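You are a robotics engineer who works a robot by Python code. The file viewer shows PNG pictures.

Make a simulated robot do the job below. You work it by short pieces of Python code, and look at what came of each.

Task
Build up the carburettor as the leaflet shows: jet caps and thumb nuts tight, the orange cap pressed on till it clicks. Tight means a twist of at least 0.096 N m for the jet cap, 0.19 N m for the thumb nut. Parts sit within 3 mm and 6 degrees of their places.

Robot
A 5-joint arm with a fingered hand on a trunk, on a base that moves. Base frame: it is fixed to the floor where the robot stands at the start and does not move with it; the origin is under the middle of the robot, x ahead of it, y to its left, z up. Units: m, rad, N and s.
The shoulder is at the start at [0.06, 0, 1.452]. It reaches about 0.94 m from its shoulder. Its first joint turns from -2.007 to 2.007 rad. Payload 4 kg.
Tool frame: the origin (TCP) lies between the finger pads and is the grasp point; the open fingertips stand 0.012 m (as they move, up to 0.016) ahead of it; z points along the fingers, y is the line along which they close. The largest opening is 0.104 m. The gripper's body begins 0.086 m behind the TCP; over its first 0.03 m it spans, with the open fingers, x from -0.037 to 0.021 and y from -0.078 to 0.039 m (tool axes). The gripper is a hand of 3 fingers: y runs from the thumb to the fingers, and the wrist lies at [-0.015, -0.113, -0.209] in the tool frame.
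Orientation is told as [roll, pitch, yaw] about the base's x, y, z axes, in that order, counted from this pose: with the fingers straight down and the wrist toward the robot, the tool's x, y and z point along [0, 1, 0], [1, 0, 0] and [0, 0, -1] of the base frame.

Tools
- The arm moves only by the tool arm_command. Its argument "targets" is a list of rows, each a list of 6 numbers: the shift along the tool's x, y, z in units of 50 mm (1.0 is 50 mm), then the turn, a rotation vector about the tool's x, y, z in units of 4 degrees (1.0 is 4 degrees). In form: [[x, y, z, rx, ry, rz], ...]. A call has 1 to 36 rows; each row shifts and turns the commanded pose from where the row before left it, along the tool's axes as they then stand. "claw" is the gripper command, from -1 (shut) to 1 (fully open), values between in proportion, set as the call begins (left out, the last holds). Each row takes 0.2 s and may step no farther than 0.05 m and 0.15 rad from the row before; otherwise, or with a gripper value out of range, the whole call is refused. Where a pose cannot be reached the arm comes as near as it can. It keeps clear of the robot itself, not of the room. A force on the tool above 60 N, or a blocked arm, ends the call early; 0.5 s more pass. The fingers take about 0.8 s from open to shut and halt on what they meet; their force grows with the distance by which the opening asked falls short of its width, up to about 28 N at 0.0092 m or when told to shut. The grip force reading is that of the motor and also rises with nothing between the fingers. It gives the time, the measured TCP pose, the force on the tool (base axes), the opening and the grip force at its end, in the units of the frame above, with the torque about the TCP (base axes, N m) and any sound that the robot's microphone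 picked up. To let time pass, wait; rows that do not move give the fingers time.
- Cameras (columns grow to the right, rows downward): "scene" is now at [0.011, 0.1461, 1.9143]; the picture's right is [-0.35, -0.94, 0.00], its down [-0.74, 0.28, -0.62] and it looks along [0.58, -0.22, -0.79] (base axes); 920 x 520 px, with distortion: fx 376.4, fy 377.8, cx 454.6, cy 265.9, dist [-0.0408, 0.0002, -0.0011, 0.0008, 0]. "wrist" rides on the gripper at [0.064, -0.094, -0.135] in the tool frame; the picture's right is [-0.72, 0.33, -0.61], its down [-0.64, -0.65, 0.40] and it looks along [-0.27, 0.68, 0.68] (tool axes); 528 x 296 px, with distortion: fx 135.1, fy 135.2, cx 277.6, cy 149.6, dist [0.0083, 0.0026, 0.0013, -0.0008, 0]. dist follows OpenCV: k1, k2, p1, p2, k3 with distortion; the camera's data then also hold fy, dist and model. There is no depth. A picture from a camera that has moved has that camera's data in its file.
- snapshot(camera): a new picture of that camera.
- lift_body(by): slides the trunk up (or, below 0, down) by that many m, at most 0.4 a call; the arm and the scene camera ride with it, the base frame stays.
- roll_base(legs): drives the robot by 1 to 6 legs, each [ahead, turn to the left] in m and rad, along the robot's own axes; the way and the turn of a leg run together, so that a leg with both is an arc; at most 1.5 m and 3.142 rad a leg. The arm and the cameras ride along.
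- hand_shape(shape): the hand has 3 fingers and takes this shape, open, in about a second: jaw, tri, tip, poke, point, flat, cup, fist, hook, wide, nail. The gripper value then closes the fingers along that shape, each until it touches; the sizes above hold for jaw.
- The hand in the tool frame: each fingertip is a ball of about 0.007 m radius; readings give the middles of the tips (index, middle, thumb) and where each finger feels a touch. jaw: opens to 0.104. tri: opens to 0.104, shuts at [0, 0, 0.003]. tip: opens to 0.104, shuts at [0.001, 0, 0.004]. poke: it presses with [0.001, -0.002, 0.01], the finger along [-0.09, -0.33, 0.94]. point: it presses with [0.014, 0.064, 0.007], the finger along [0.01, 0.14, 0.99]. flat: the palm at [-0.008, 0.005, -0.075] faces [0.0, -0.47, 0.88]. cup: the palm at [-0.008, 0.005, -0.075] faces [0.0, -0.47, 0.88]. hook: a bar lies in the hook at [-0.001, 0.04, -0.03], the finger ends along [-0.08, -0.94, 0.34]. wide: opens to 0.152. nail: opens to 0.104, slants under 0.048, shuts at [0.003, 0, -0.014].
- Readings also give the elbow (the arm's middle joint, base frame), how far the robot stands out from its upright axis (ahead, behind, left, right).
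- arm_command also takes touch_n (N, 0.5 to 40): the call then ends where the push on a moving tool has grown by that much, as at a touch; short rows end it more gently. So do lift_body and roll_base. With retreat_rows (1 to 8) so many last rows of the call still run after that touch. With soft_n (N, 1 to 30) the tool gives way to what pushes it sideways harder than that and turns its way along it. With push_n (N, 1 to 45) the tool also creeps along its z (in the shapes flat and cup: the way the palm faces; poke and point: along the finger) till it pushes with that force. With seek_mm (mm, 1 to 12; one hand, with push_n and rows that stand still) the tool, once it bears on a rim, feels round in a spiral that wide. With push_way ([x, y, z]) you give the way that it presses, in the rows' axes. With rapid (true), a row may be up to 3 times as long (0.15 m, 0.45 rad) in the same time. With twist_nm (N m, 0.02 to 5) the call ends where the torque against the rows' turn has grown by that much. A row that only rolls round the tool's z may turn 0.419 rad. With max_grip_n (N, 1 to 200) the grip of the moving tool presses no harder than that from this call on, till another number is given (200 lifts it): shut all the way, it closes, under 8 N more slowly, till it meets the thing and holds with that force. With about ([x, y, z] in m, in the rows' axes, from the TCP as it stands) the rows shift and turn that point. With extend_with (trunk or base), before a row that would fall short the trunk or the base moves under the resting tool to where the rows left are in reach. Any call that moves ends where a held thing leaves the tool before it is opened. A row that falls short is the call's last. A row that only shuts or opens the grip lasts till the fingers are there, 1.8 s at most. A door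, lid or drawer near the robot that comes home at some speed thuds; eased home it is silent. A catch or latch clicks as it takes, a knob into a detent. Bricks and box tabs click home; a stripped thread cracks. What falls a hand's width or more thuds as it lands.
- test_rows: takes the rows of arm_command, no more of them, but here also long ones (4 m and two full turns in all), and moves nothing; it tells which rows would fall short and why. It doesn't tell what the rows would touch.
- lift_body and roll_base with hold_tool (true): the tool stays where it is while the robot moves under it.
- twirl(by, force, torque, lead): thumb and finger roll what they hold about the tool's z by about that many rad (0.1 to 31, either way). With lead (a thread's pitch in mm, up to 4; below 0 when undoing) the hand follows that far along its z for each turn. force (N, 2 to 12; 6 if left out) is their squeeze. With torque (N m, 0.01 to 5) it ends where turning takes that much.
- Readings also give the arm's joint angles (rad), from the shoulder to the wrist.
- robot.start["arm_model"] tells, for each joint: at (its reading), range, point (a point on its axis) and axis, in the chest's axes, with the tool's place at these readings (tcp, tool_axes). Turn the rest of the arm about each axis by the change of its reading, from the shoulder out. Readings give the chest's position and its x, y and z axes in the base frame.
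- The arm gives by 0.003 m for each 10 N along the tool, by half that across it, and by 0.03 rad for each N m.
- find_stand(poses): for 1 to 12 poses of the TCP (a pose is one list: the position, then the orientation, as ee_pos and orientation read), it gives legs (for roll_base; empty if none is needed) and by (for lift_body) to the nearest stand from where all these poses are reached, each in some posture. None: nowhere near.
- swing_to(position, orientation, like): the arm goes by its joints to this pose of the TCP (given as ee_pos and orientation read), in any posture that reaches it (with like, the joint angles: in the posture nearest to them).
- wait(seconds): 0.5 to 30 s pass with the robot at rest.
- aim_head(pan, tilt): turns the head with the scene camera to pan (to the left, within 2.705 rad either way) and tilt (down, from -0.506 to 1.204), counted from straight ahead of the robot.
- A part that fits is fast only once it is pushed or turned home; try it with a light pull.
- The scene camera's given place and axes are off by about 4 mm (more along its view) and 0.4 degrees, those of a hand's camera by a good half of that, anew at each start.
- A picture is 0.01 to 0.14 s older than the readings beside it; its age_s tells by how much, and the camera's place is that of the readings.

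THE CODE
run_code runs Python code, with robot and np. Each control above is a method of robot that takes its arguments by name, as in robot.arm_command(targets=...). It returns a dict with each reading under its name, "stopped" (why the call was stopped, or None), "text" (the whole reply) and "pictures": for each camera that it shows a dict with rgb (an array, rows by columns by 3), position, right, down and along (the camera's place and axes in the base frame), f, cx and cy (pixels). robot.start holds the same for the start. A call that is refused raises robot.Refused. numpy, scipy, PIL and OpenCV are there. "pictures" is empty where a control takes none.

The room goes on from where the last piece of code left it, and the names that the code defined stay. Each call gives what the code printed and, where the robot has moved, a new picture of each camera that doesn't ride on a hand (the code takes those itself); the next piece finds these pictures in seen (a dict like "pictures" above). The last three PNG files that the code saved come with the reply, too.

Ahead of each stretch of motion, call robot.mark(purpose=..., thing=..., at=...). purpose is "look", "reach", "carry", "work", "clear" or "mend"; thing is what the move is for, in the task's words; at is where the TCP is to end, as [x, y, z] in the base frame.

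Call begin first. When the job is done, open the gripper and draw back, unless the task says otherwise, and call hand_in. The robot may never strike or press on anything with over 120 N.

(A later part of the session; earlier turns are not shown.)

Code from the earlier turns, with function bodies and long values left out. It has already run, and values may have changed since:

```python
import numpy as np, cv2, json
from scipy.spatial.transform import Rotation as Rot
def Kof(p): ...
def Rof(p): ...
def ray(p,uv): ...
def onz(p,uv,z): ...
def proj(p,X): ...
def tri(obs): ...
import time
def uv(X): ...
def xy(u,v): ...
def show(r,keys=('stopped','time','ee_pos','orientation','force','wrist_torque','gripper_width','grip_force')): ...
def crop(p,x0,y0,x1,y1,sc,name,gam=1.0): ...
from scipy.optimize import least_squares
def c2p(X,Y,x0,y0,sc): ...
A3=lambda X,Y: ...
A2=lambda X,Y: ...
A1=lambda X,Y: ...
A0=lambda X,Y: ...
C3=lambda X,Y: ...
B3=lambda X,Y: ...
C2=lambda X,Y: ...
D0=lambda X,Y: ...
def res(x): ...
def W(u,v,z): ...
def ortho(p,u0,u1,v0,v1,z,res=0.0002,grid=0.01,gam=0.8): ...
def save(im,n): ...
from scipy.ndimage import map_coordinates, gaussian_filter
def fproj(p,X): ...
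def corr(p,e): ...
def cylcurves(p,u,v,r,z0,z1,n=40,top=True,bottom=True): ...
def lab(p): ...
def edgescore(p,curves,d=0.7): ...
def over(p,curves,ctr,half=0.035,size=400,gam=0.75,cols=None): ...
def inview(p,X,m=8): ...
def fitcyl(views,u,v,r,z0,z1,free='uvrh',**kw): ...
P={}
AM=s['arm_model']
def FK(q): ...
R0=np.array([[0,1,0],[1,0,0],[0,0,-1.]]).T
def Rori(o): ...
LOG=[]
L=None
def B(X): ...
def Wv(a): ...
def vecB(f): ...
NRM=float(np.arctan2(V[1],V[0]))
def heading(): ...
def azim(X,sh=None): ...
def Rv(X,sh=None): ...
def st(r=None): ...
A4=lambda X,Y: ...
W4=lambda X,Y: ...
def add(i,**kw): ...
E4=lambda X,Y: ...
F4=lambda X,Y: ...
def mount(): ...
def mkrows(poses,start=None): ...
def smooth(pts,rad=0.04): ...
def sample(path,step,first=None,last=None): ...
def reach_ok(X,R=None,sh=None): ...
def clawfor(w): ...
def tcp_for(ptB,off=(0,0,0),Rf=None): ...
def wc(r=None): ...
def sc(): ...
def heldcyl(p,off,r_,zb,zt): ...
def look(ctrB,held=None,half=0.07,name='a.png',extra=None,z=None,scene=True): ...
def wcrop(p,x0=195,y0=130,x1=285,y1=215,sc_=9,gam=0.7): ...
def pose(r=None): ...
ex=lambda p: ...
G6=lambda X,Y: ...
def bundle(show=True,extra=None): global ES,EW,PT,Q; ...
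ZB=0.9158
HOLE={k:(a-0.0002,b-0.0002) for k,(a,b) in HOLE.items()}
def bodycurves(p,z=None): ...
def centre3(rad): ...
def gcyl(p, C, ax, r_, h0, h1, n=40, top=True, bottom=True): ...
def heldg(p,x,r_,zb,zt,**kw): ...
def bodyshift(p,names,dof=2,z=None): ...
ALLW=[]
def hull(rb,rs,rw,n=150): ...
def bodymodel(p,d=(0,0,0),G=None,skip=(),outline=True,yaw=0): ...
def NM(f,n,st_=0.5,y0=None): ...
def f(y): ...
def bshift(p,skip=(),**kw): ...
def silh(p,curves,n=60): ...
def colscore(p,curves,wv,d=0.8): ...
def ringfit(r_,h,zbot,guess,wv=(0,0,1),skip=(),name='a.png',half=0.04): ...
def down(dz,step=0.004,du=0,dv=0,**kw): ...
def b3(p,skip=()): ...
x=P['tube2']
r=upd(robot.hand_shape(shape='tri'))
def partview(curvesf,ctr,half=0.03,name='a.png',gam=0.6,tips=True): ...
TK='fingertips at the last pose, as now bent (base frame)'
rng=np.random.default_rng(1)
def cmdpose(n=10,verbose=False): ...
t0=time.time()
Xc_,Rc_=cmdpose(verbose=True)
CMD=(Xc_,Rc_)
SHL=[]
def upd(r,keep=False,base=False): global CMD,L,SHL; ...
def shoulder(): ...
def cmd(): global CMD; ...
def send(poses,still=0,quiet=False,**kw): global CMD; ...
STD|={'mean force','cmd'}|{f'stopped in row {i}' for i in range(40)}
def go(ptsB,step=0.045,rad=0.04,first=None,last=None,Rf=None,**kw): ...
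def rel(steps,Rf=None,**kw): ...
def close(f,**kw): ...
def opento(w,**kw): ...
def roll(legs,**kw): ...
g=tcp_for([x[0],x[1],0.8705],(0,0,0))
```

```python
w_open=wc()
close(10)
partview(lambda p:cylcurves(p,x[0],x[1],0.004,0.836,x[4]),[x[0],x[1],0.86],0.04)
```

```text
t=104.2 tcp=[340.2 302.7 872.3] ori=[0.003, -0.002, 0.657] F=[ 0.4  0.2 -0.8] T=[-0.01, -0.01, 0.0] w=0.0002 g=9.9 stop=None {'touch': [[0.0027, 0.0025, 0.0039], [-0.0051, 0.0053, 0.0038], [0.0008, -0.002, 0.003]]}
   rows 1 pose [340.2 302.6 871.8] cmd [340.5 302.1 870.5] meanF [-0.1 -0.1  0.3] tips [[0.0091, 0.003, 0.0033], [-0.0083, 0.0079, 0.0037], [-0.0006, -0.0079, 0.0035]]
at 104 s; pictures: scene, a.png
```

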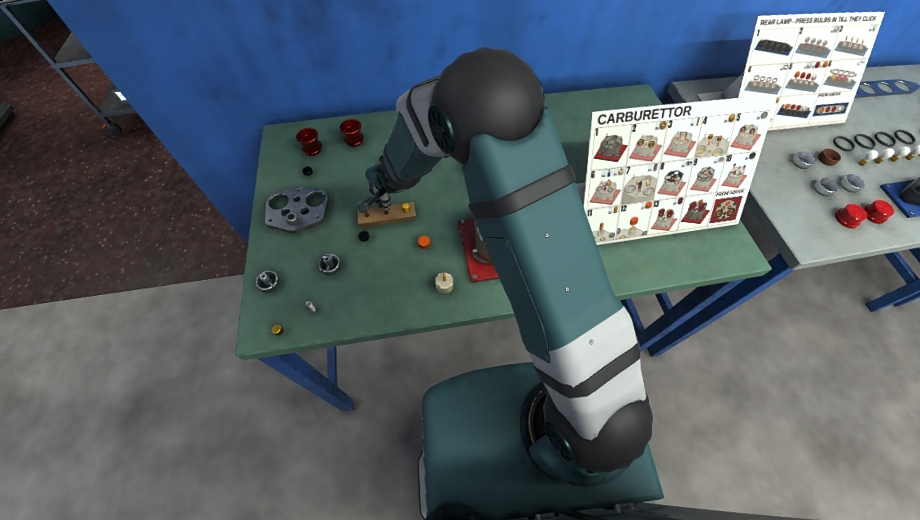

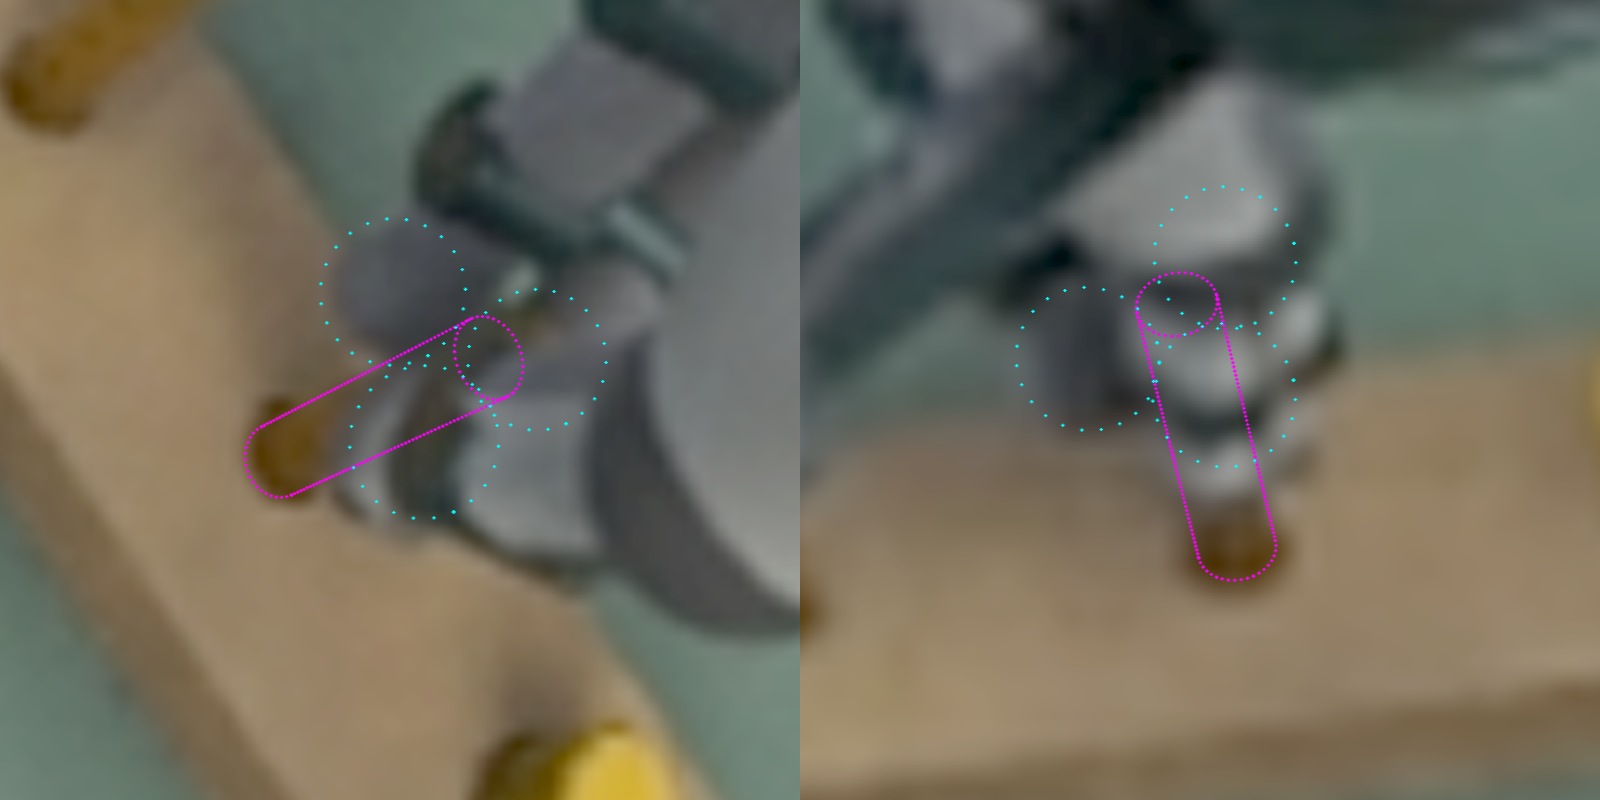

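```python
robot.mark(purpose='carry',thing='brass tube',at=W(*HOLE['jetR'],0.932).tolist())
c=B(cmd()[0]);off=(0,0.0003,0)
g=tcp_for([HOLE['jetR'][0]-0.0003,HOLE['jetR'][1],0.971],off)
go([[c[0],c[1],0.96],[g[0]-0.09,g[1]+0.04,1.008],[g[0],g[1],1.008],g],first=0.006,rad=0.035)
def tubeview(xs,L_=0.0495,r_=0.0038,half=0.035,ctrz=-0.03):
    ims=[]
    for p in(wc(),sc()):
        c=bodycurves(p);cols=[(255,0,255)]*len(c)
        for x_,col in zip(xs,[(0,255,255),(255,255,0)]):
            h=heldg(p,x_,r_,L_,-0.003,n=16);c+=h;cols+=[col]*len(h)
        ims.append(over(p,c,pose()[0]+[0,0,ctrz],half,800,gam=0.6,cols=cols))
    save(np.hstack(ims),'a.png')
tubeview([[-0.0006,0.0019,0.013,-0.04]])
```

```text
t=107.1 tcp=[634.7 185.2 969.6] ori=[-0.003, 0.004, 0.116] F=[ 0.  -0.3 -0.4] T=[0.0, -0.03, -0.01] w=0.0002 g=10.1 stop=None 
   rows 12 pose [635.1 185.6 969.9] cmd [634.2 186.5 971. ] meanF  tips [[0.0088, -0.0002, 0.0025], [-0.0078, 0.0042, 0.0041], [0.0, -0.0022, 0.0011]]
at 107 s; pictures: scene, a.png
```

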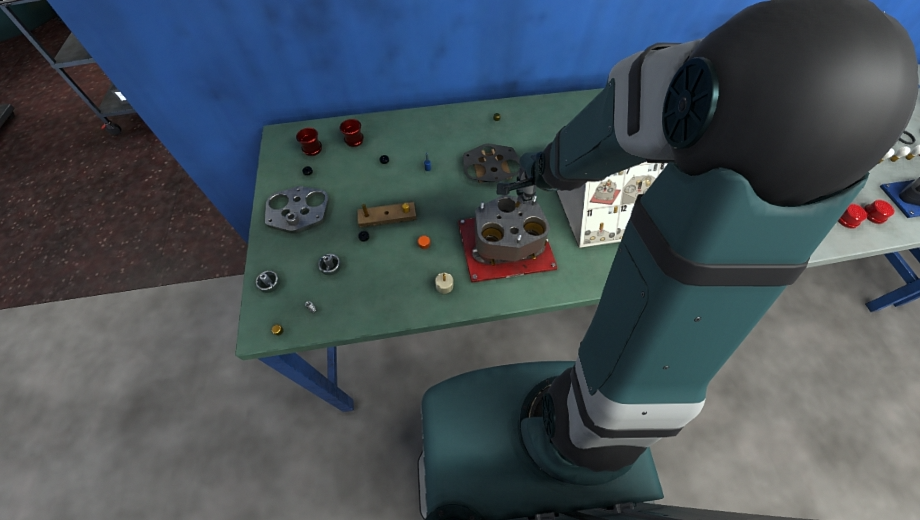

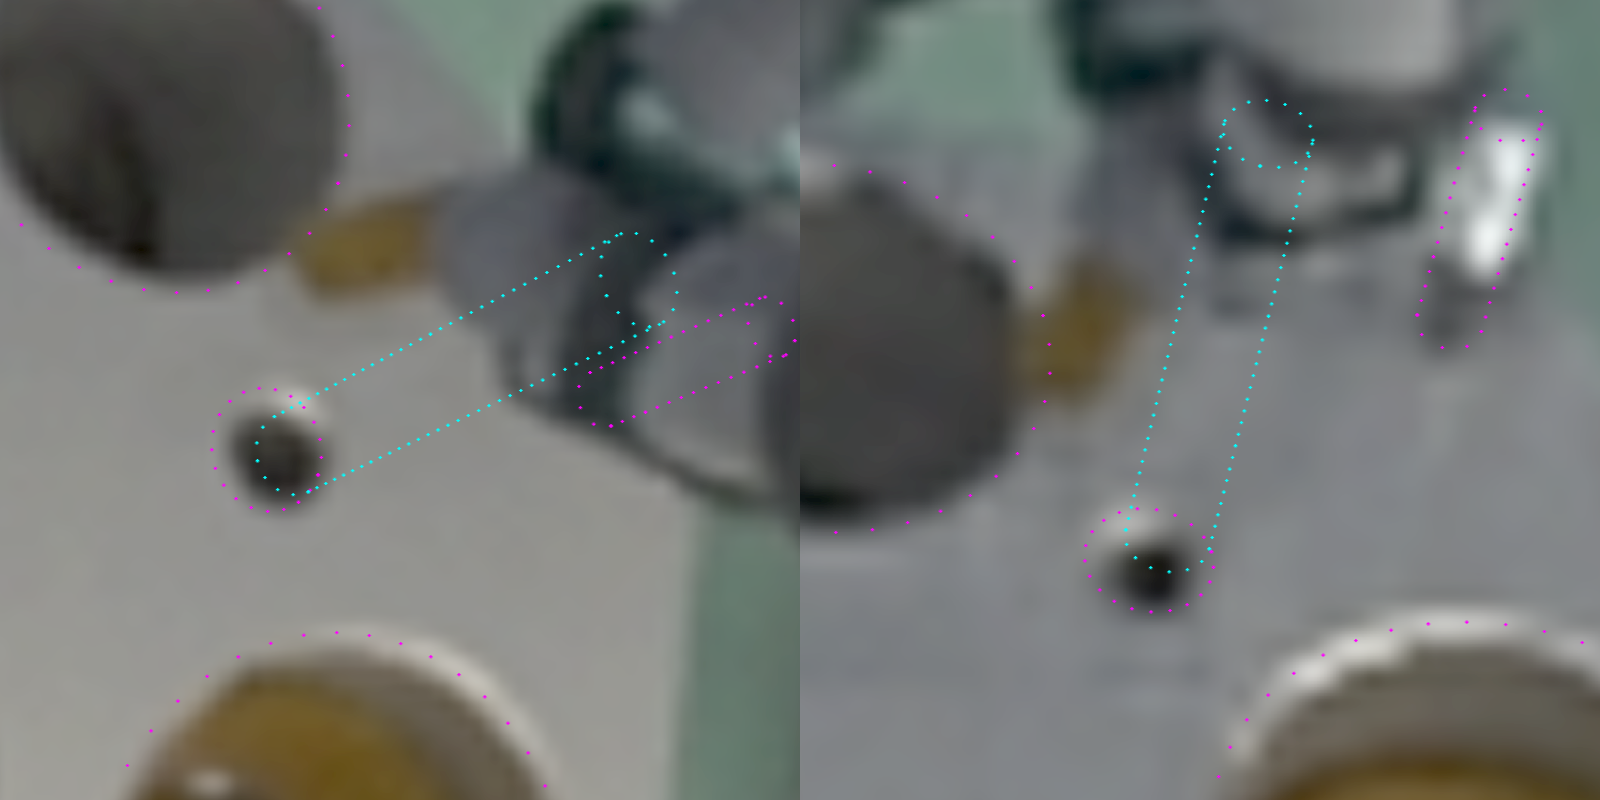

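```python
print(L['text'])
wn=wc();sq=sc()
crop(wn,215,140,305,215,14,'a.png',0.6);crop(sq,480,165,560,235,14,'b.png',0.6)
```

```text
time: 107.1
ee_pos: [0.7275, -0.3625, 0.9696]
orientation: [-0.003, 0.004, 0.116]
force: [-0.3, -0.1, -0.4]
wrist_torque: [0.0, -0.03, -0.01]
gripper_width: 0.0002
grip_force: 10.1
shape: tri
fingertips: [[0.0088, -0.0002, 0.0025], [-0.0078, 0.0042, 0.0041], [0.0, -0.0022, 0.0011]]
joint angles: [0.096, 0.176, 0.0, 2.367, 0.0, -0.044, -0.003]
elbow: [0.3886, -0.4155, 1.4522]
joints allow a turn about the tool's z of: [0.0, 0.0]
trunk travel left (down, up): [-0.638, 0.352]
robot x, y, heading: [0.2318, -0.4366, 0.208]
stands out: [0.545, 0.286, 0.326, 0.326]
chest position: [0.235, -0.4388, 1.1242]
chest axes: [[0.9784, 0.2068, 0.0001], [-0.2068, 0.9784, 0.0], [-0.0001, 0.0, 1.0]]
head pan, tilt: [-0.098, 1.052]
at 107 s; pictures: a.png, b.png
```

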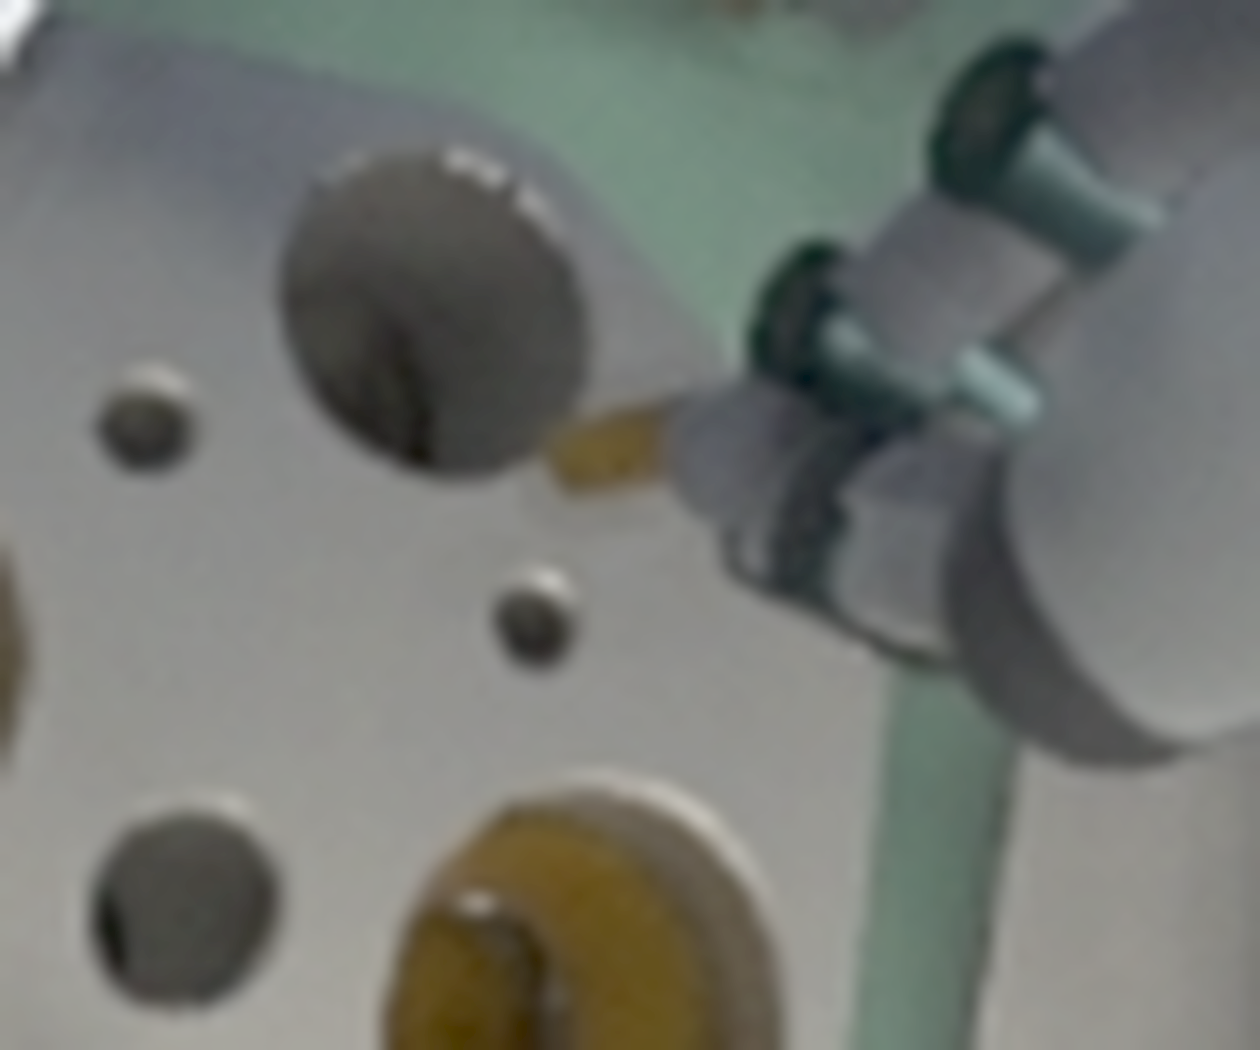

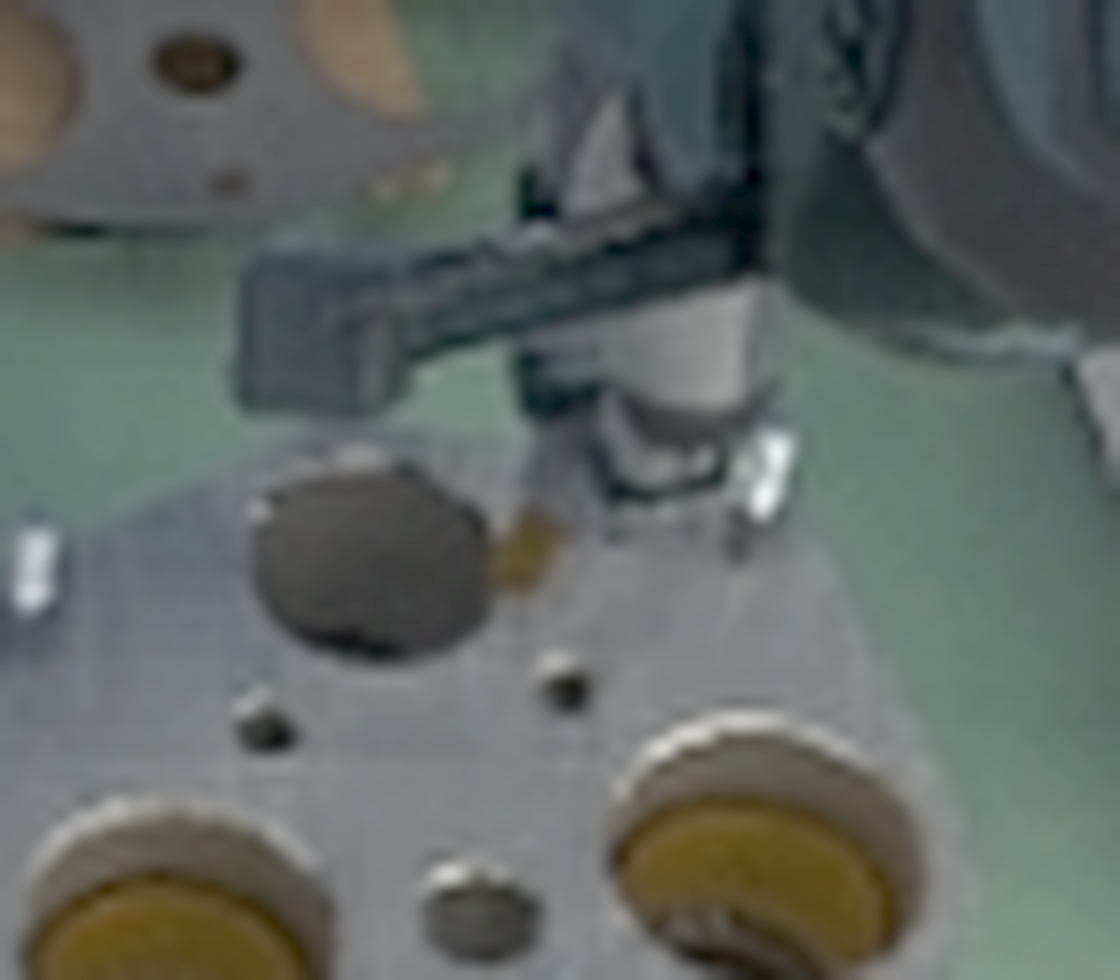

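```python
a=np.array(c2p(572,460,215,140,14));b=np.array(c2p(517,570,480,165,14))
X,e=tri([(wn,a),(sq,b)]);Xp,Rp=pose();print(B(X),e,'tool',Rp.T@(X-Xp))
for z in np.arange(0.916,0.95,0.005):
    A_=onz(wn,a,z);B_=onz(sq,b,z);print(round(z,3),B(A_)[:2],B(B_)[:2],Rp.T@(A_-Xp))
Xc_,Rc_=cmdpose(10,True)
```

```text
[0.6282 0.1999 0.9287] [array([-0.1, -0. ]), array([ 0.1, -0. ])] tool [0.0093 0.0132 0.0412]
0.916 [0.6334 0.2069] [0.6324 0.2095] [0.0054 0.021  0.0538]
0.921 [0.6314 0.2042] [0.6307 0.2057] [0.0069 0.0179 0.0489]
0.926 [0.6294 0.2015] [0.629  0.2019] [0.0084 0.0149 0.0439]
0.931 [0.6274 0.1987] [0.6272 0.1981] [0.0099 0.0118 0.0389]
0.936 [0.6254 0.196 ] [0.6255 0.1943] [0.0114 0.0088 0.0339]
0.941 [0.6234 0.1933] [0.6238 0.1905] [0.0129 0.0057 0.0289]
0.946 [0.6214 0.1905] [0.6221 0.1867] [0.0144 0.0027 0.0239]
rms 0.00025689716248626215 tips [[ 0.009   0.0001  0.0029]
 [-0.009   0.004   0.0029]
 [-0.     -0.002   0.0009]]
at 107 s; pictures: scene
```

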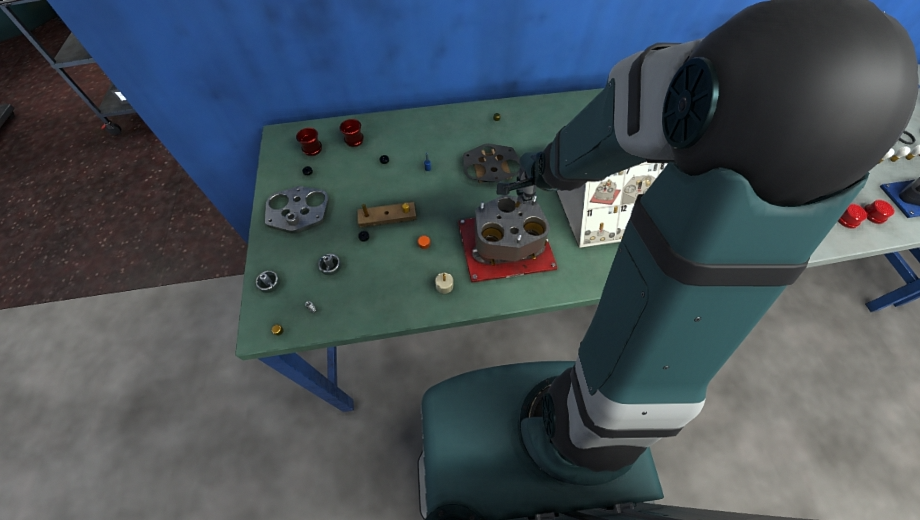

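```python
w2=corr(robot.snapshot(camera='wrist')['pictures']['wrist'],EW);s2=sc()
dw=b3(wn);ds=bshift(sq);print(dw,ds)
def shifted(p,d):
    q=dict(p);q['position']=p['position']-(Wv(np.r_[d[:2]*1e-3,d[2]*1e-3 if len(d)>2 else 0])-Wv([0,0,0]));return q
wq=shifted(wn,dw);sq2=shifted(sq,ds)
X,e=tri([(wq,a),(sq2,b)]);print(B(X),e,'tool',Rp.T@(X-Xp))
def chroma(p,x0,y0,x1,y1,sc_):
    F=lab(p)[y0:y1,x0:x1,2];F=np.clip((F+5)*7,0,255).astype(np.uint8);return cv2.cvtColor(cv2.resize(F,None,fx=sc_,fy=sc_,interpolation=cv2.INTER_CUBIC),cv2.COLOR_GRAY2RGB)
save(np.vstack([np.hstack([wcrop(wn,245,155,295,190,16,0.5),wcrop(w2,245,155,295,190,16,0.5)]),np.hstack([chroma(wn,245,155,295,190,16),chroma(w2,245,155,295,190,16)])]),'a.png')
save(np.hstack([wcrop(s2,505,180,545,220,20,0.5),chroma(s2,505,180,545,220,20)]),'b.png')
```

```text
[1.6619 0.3245 0.4223] [-0.052  -0.8678]
[0.6265 0.1987 0.9307] [array([0.5, 0. ]), array([-0.3,  0.2])] tool [0.0107 0.0117 0.0391]
at 107 s; pictures: a.png, b.png
```

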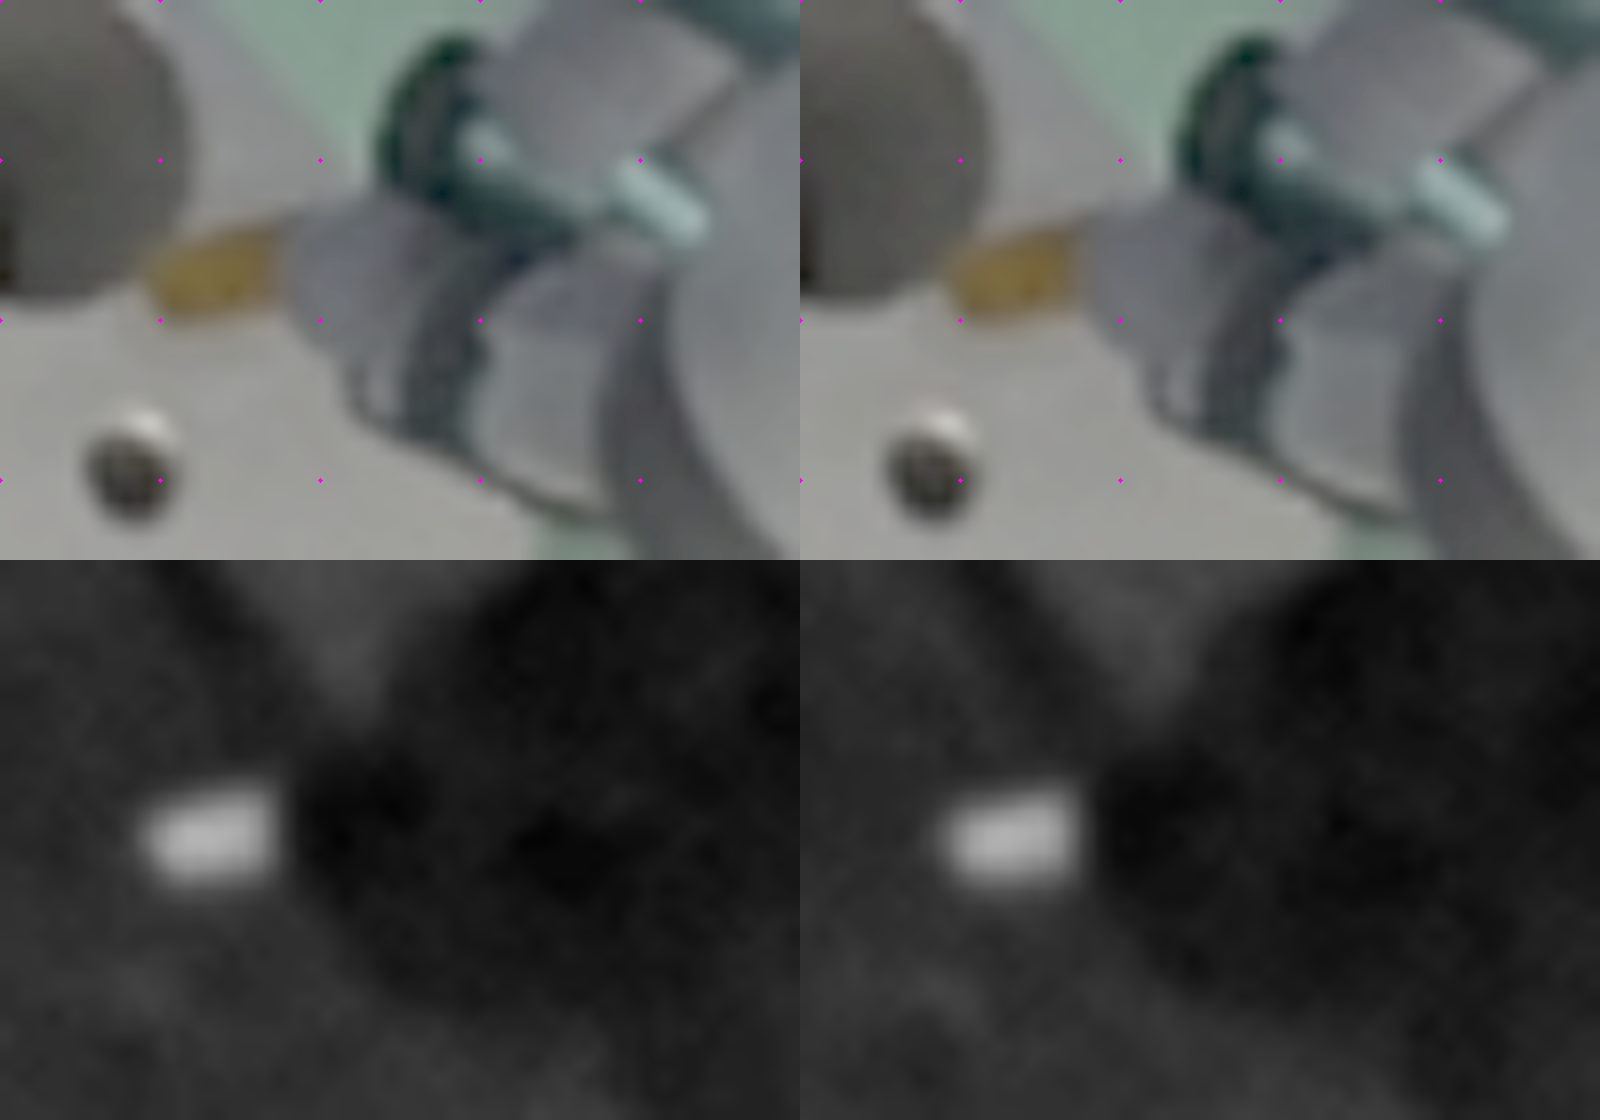

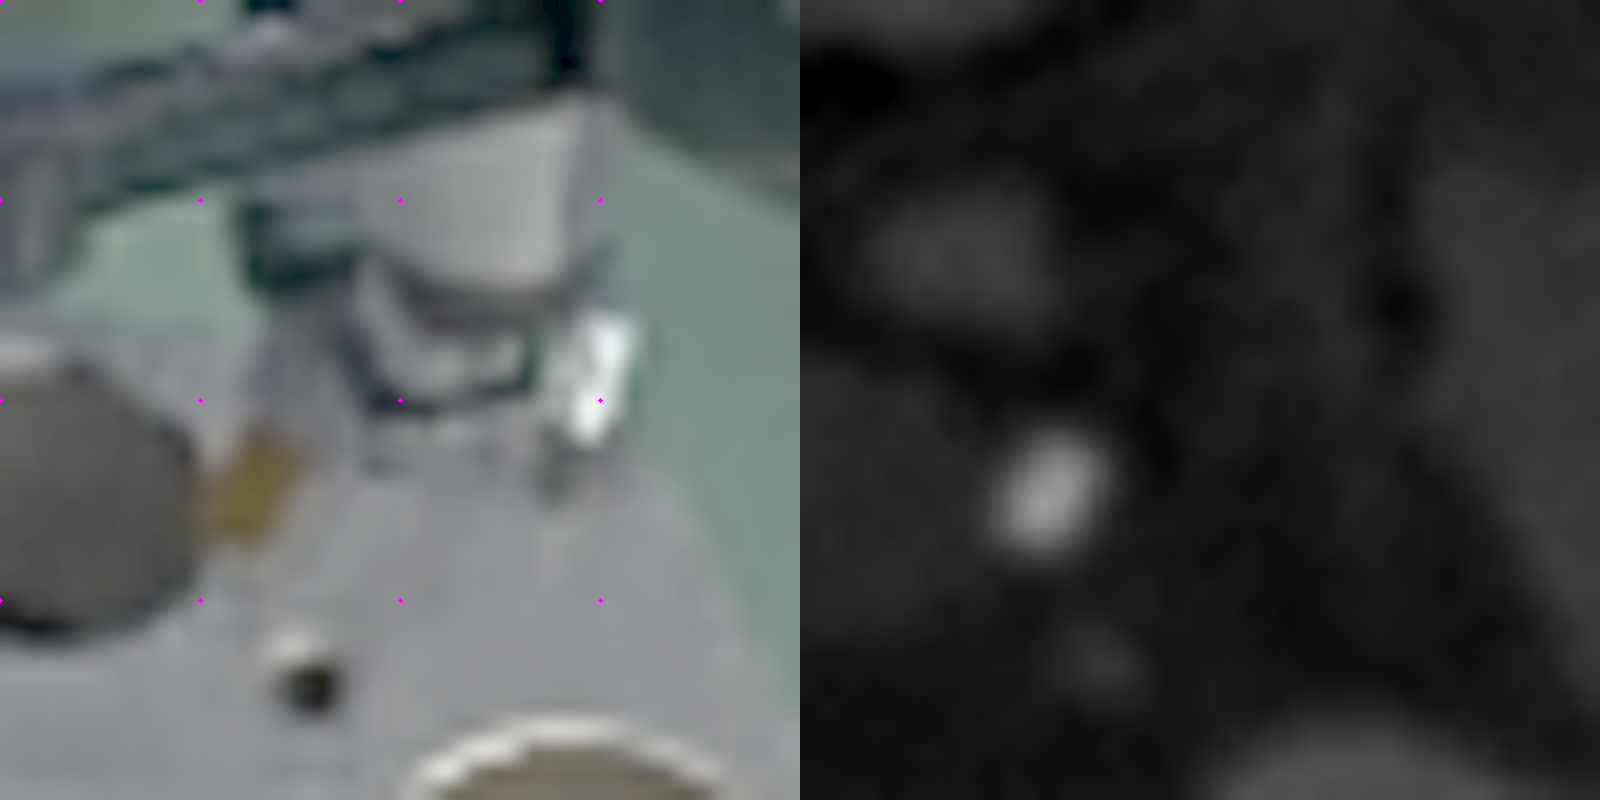

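```python
def capsule_mask(p,Pa,Pb,r_,box,ss=4):
    x0,y0,x1,y1=box;ax=Pb-Pa;Lh=np.linalg.norm(ax)
    cs=gcyl(p,Pa,ax/Lh,r_,0,Lh,n=32);q=np.vstack([fproj(p,c) for c in cs]);q=((q-[x0,y0]+0.5)*ss-0.5)
    m=np.zeros(((y1-y0)*ss,(x1-x0)*ss),np.uint8);cv2.fillConvexPoly(m,np.round(cv2.convexHull(q.astype(np.float32))[:,0]*16).astype(np.int32),255,cv2.LINE_AA,4)
    return cv2.resize(m.astype(np.float32)/255,(x1-x0,y1-y0),interpolation=cv2.INTER_AREA)
def chroma_res(p,Pa,Pb,r_,box,valid=None,sig=0.7):
    x0,y0,x1,y1=box;m=gaussian_filter(capsule_mask(p,Pa,Pb,r_,box),sig);F=lab(p)[y0:y1,x0:x1,2]
    v=np.ones_like(m,bool) if valid is None else valid
    A=np.c_[m[v],np.ones(v.sum())];co=np.linalg.lstsq(A,F[v],rcond=None)[0];return A@co-F[v]
bw=(250,165,262,180);bs=(511,198,524,212)
yy,xx=np.mgrid[bw[1]:bw[3],bw[0]:bw[2]];vw=xx<=260
yy,xx=np.mgrid[bs[1]:bs[3],bs[0]:bs[2]];vs_=(yy-203)>0.4*(xx-518)
def f(y,pri=0):
    Pa=Xp+Rp@(y[:3]*1e-3);Pb=Xp+Rp@np.r_[y[3:5]*1e-3,0]
    return np.r_[chroma_res(wq,Pa,Pb,0.0036,bw,vw),chroma_res(sq2,Pa,Pb,0.0036,bs,vs_),pri*(y[3:5]-[1.5,7])]
for pri in(0,0.3,2):
    so=least_squares(f,[10.7,11.7,39,1.5,7],args=(pri,),diff_step=None,x_scale=1,jac=lambda y,pri:np.stack([(f(y+0.3*e,pri)-f(y-0.3*e,pri))/0.6 for e in np.eye(5)],1));print(pri,so.x,np.std(so.fun),np.sqrt(np.diag(np.linalg.inv(so.jac.T@so.jac)))*np.std(so.fun))
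```

```text
0 [11.1355 11.8247 40.0199 -2.8947 14.8524] 0.9862396579668452 [0.267  0.464  0.5637 2.0165 2.3632]
0.3 [10.7309 12.5288 40.6541  0.6071 10.6795] 0.9992398537301331 [0.1615 0.2646 0.3811 1.4226 1.5531]
2 [10.8188 12.4306 40.2244  1.9896  8.0532] 1.0177875399580343 [0.1685 0.3648 0.5422 0.3995 0.4221]
at 107 s; pictures: none, as the robot has not moved
```

```python
AX=np.array(AM['tool_axes'])@np.array(AM['axis'][6]);AX/=np.linalg.norm(AX);WR=np.array(AM['tool_axes'])@(np.array(AM['point'][5])-AM['tcp']);print(AX,WR)
def tiltR(d):
    d=np.array(d,float);d/=np.linalg.norm(d);ax=np.cross(d,[0,0,1.]);n=np.linalg.norm(ax)
    return R0@(Rot.from_rotvec(ax/n*np.arctan2(n,d[2])).as_matrix() if n>1e-9 else np.eye(3))
def solve(Pw,ptool=(0,0,0),d=(0,0,1),flip=False,sh=None):
    "pose with tool point ptool at world Pw and tool direction d straight down"
    sh=shoulder() if sh is None else sh;Rt=tiltR(d);a=Rt@AX;a0=np.arctan2(a[1],a[0]);ptool=np.array(ptool,float)
    psi=np.arctan2(*(Pw-sh)[1::-1])
    for i in range(30):
        R=Rot.from_euler('z',psi-a0+(np.pi if flip else 0)).as_matrix()@Rt;X=Pw-R@ptool;w=X+R@WR-sh;psi=0.5*psi+0.5*np.arctan2(w[1],w[0])
    return X,R
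print(solve(Wv([0.6,0.15,0.95]))[1]-Rv(Wv([0.6,0.15,0.95])))
tip=np.array([0.0108,0.0123,0.0403]);dt=tip-[0.0015,0.0085,0];dt/=np.linalg.norm(dt)
robot.mark(purpose='mend',thing='brass tube',at=W(*HOLE['jetR'],0.962).tolist())
X,R=cmd();T0=X+R@tip;T1=W(HOLE['jetR'][0]-0.0003,HOLE['jetR'][1],ZB+0.007)
ts=(1-np.cos(np.linspace(0,np.pi,9)[1:]))/2
ps=[solve(T0+(T1-T0)*t,tip,np.array([0,0,1.])*(1-t)+dt*t) for t in ts]
print(robot.test_rows(targets=mkrows(ps,cmd()))['text'])
send(ps)
def tubeview2(tip,dt,half=0.03,r_=0.0036):
    ims=[];X,R=pose()
    for p in(wc(),sc()):
        c=bodycurves(p);cols=[(255,0,255)]*len(c);h=gcyl(p,X+R@tip,-(R@dt),r_,0,0.04,n=16,top=False);c+=h;cols+=[(0,255,255)]*len(h)
        ims.append(over(p,c,X+R@tip,half,800,gam=0.6,cols=cols))
    save(np.hstack(ims),'a.png')
tubeview2(tip,dt)
```

```text
[-0.      0.6018  0.7986] [-0.0151 -0.1134 -0.2092]
[[-0.0006 -0.0001  0.    ]
 [-0.0001  0.0006  0.    ]
 [ 0.      0.      0.    ]]
every row is in reach
fingertips at the last pose, as now bent (base frame): [[0.718, -0.36, 0.96], [0.73, -0.373, 0.964], [0.72, -0.368, 0.965]]
t=109.1 tcp=[637.  177.8 965.8] ori=[-0.227, 0.092, 0.467] F=[ 0.5 -0.1 -1.1] T=[0.01, 0.04, 0.02] w=0.0002 g=9.7 stop=None 
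   rows 8 pose [637.3 178.  965. ] cmd [637.3 178.8 965.4] meanF  tips [[0.0088, -0.0002, 0.0025], [-0.0078, 0.0042, 0.0041], [0.0, -0.0022, 0.0011]]
at 109 s; pictures: scene, a.png
```

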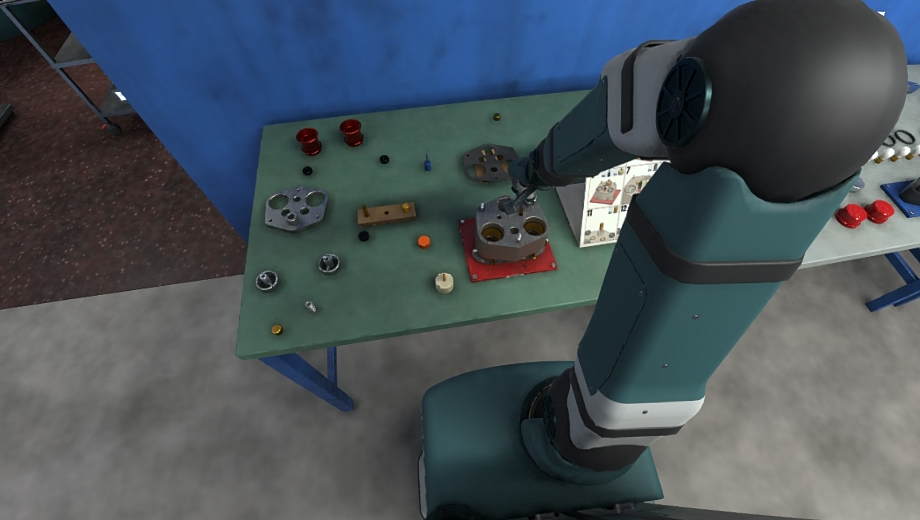

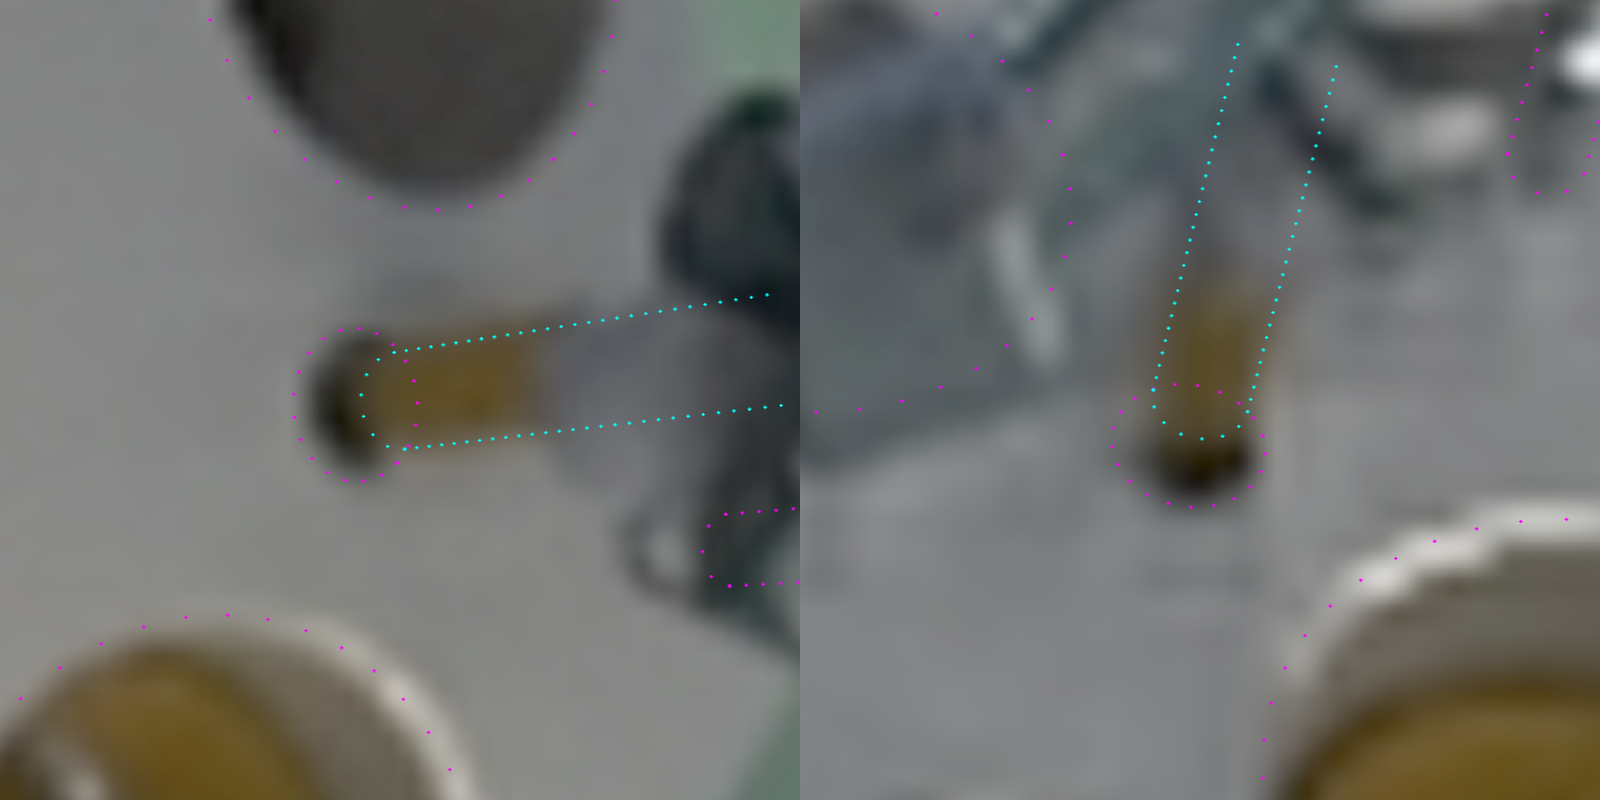

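```python
def line(P0,P1,ptool,d,step,flip=False):
    n=max(1,int(np.ceil(np.linalg.norm(P1-P0)/step-1e-6)));return [solve(P0+(P1-P0)*t,ptool,d,flip) for t in np.linspace(0,1,n+1)[1:]]
T2=W(HOLE['jetR'][0]-0.0002,HOLE['jetR'][1]-0.0002,ZB-0.007)
send(line(T1,T2,tip,dt,0.002),touch_n=2.5)
tubeview2(tip,dt)
```

```text
t=111.0 tcp=[636.5 178.1 951.7] ori=[-0.226, 0.091, 0.466] F=[ 1.3 -0.6 -0.4] T=[-0.01, 0.03, 0.0] w=0.0002 g=10.5 stop=None {'touch': [[0.0046, 0.0105, -0.01], None, None]}
   rows 8 pose [637.  178.4 951.4] cmd [637.4 178.6 951.4] meanF  tips [[0.0079, -0.0003, 0.0023], [-0.0078, 0.0042, 0.0041], [0.0008, -0.0007, 0.0013]]
at 111 s; pictures: scene, a.png
```

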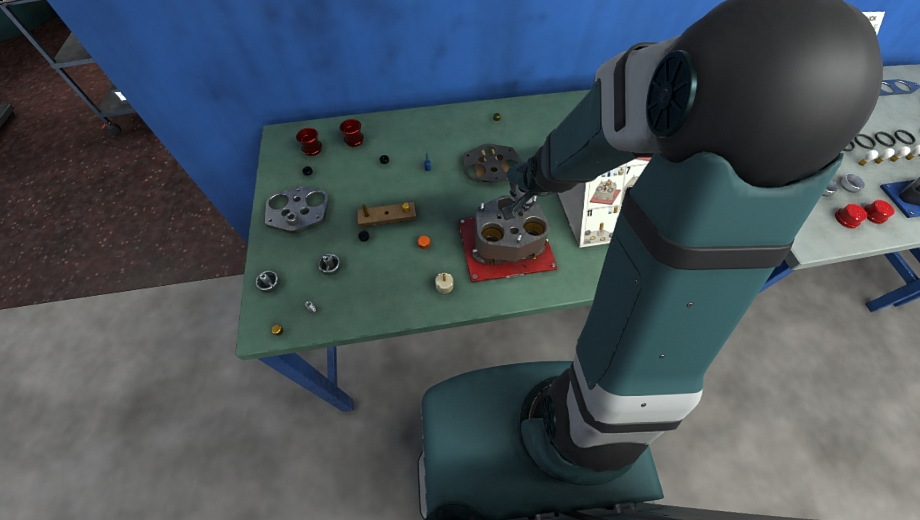

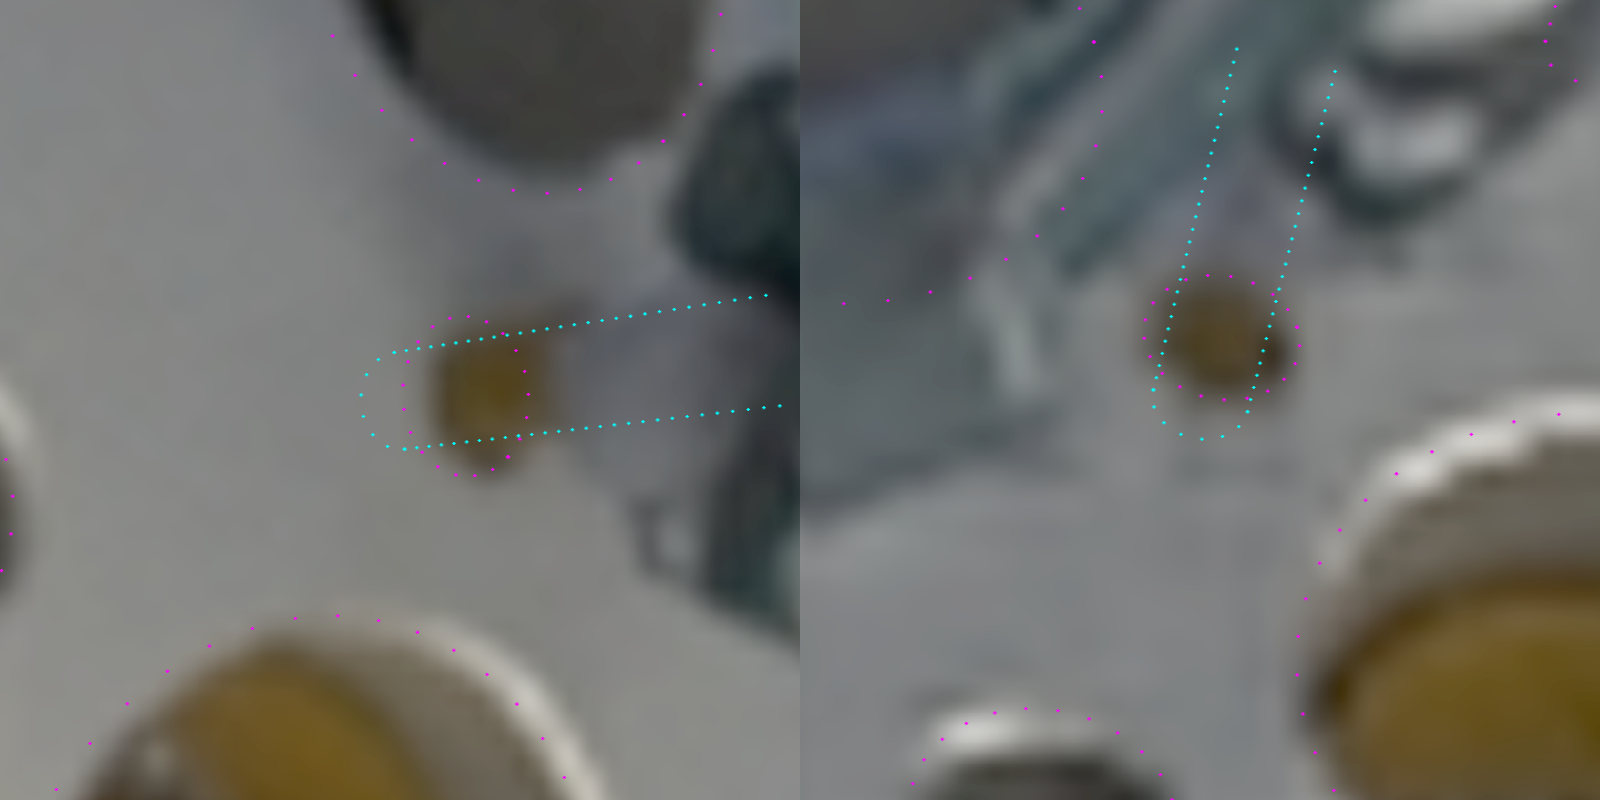

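```python
T3=W(HOLE['jetR'][0]+0.0003,HOLE['jetR'][1]-0.0002,ZB-0.025)
send(line(T2,T3,tip,dt,0.003),touch_n=4)
tubeview2(tip,dt,0.04)
```

```text
t=113.3 tcp=[637.2 178.  935.1] ori=[-0.227, 0.089, 0.466] F=[ 0.8 -2.9  1.8] T=[0.01, -0.01, 0.01] w=0.0002 g=9.8 stop=None 
   rows 7 pose [637.4 178.2 934.5] cmd [637.9 178.6 933.4] meanF  tips [[0.0076, -0.0008, 0.0012], [-0.0078, 0.0042, 0.0041], [0.0008, -0.0007, 0.0013]]
at 113 s; pictures: scene, a.png
```

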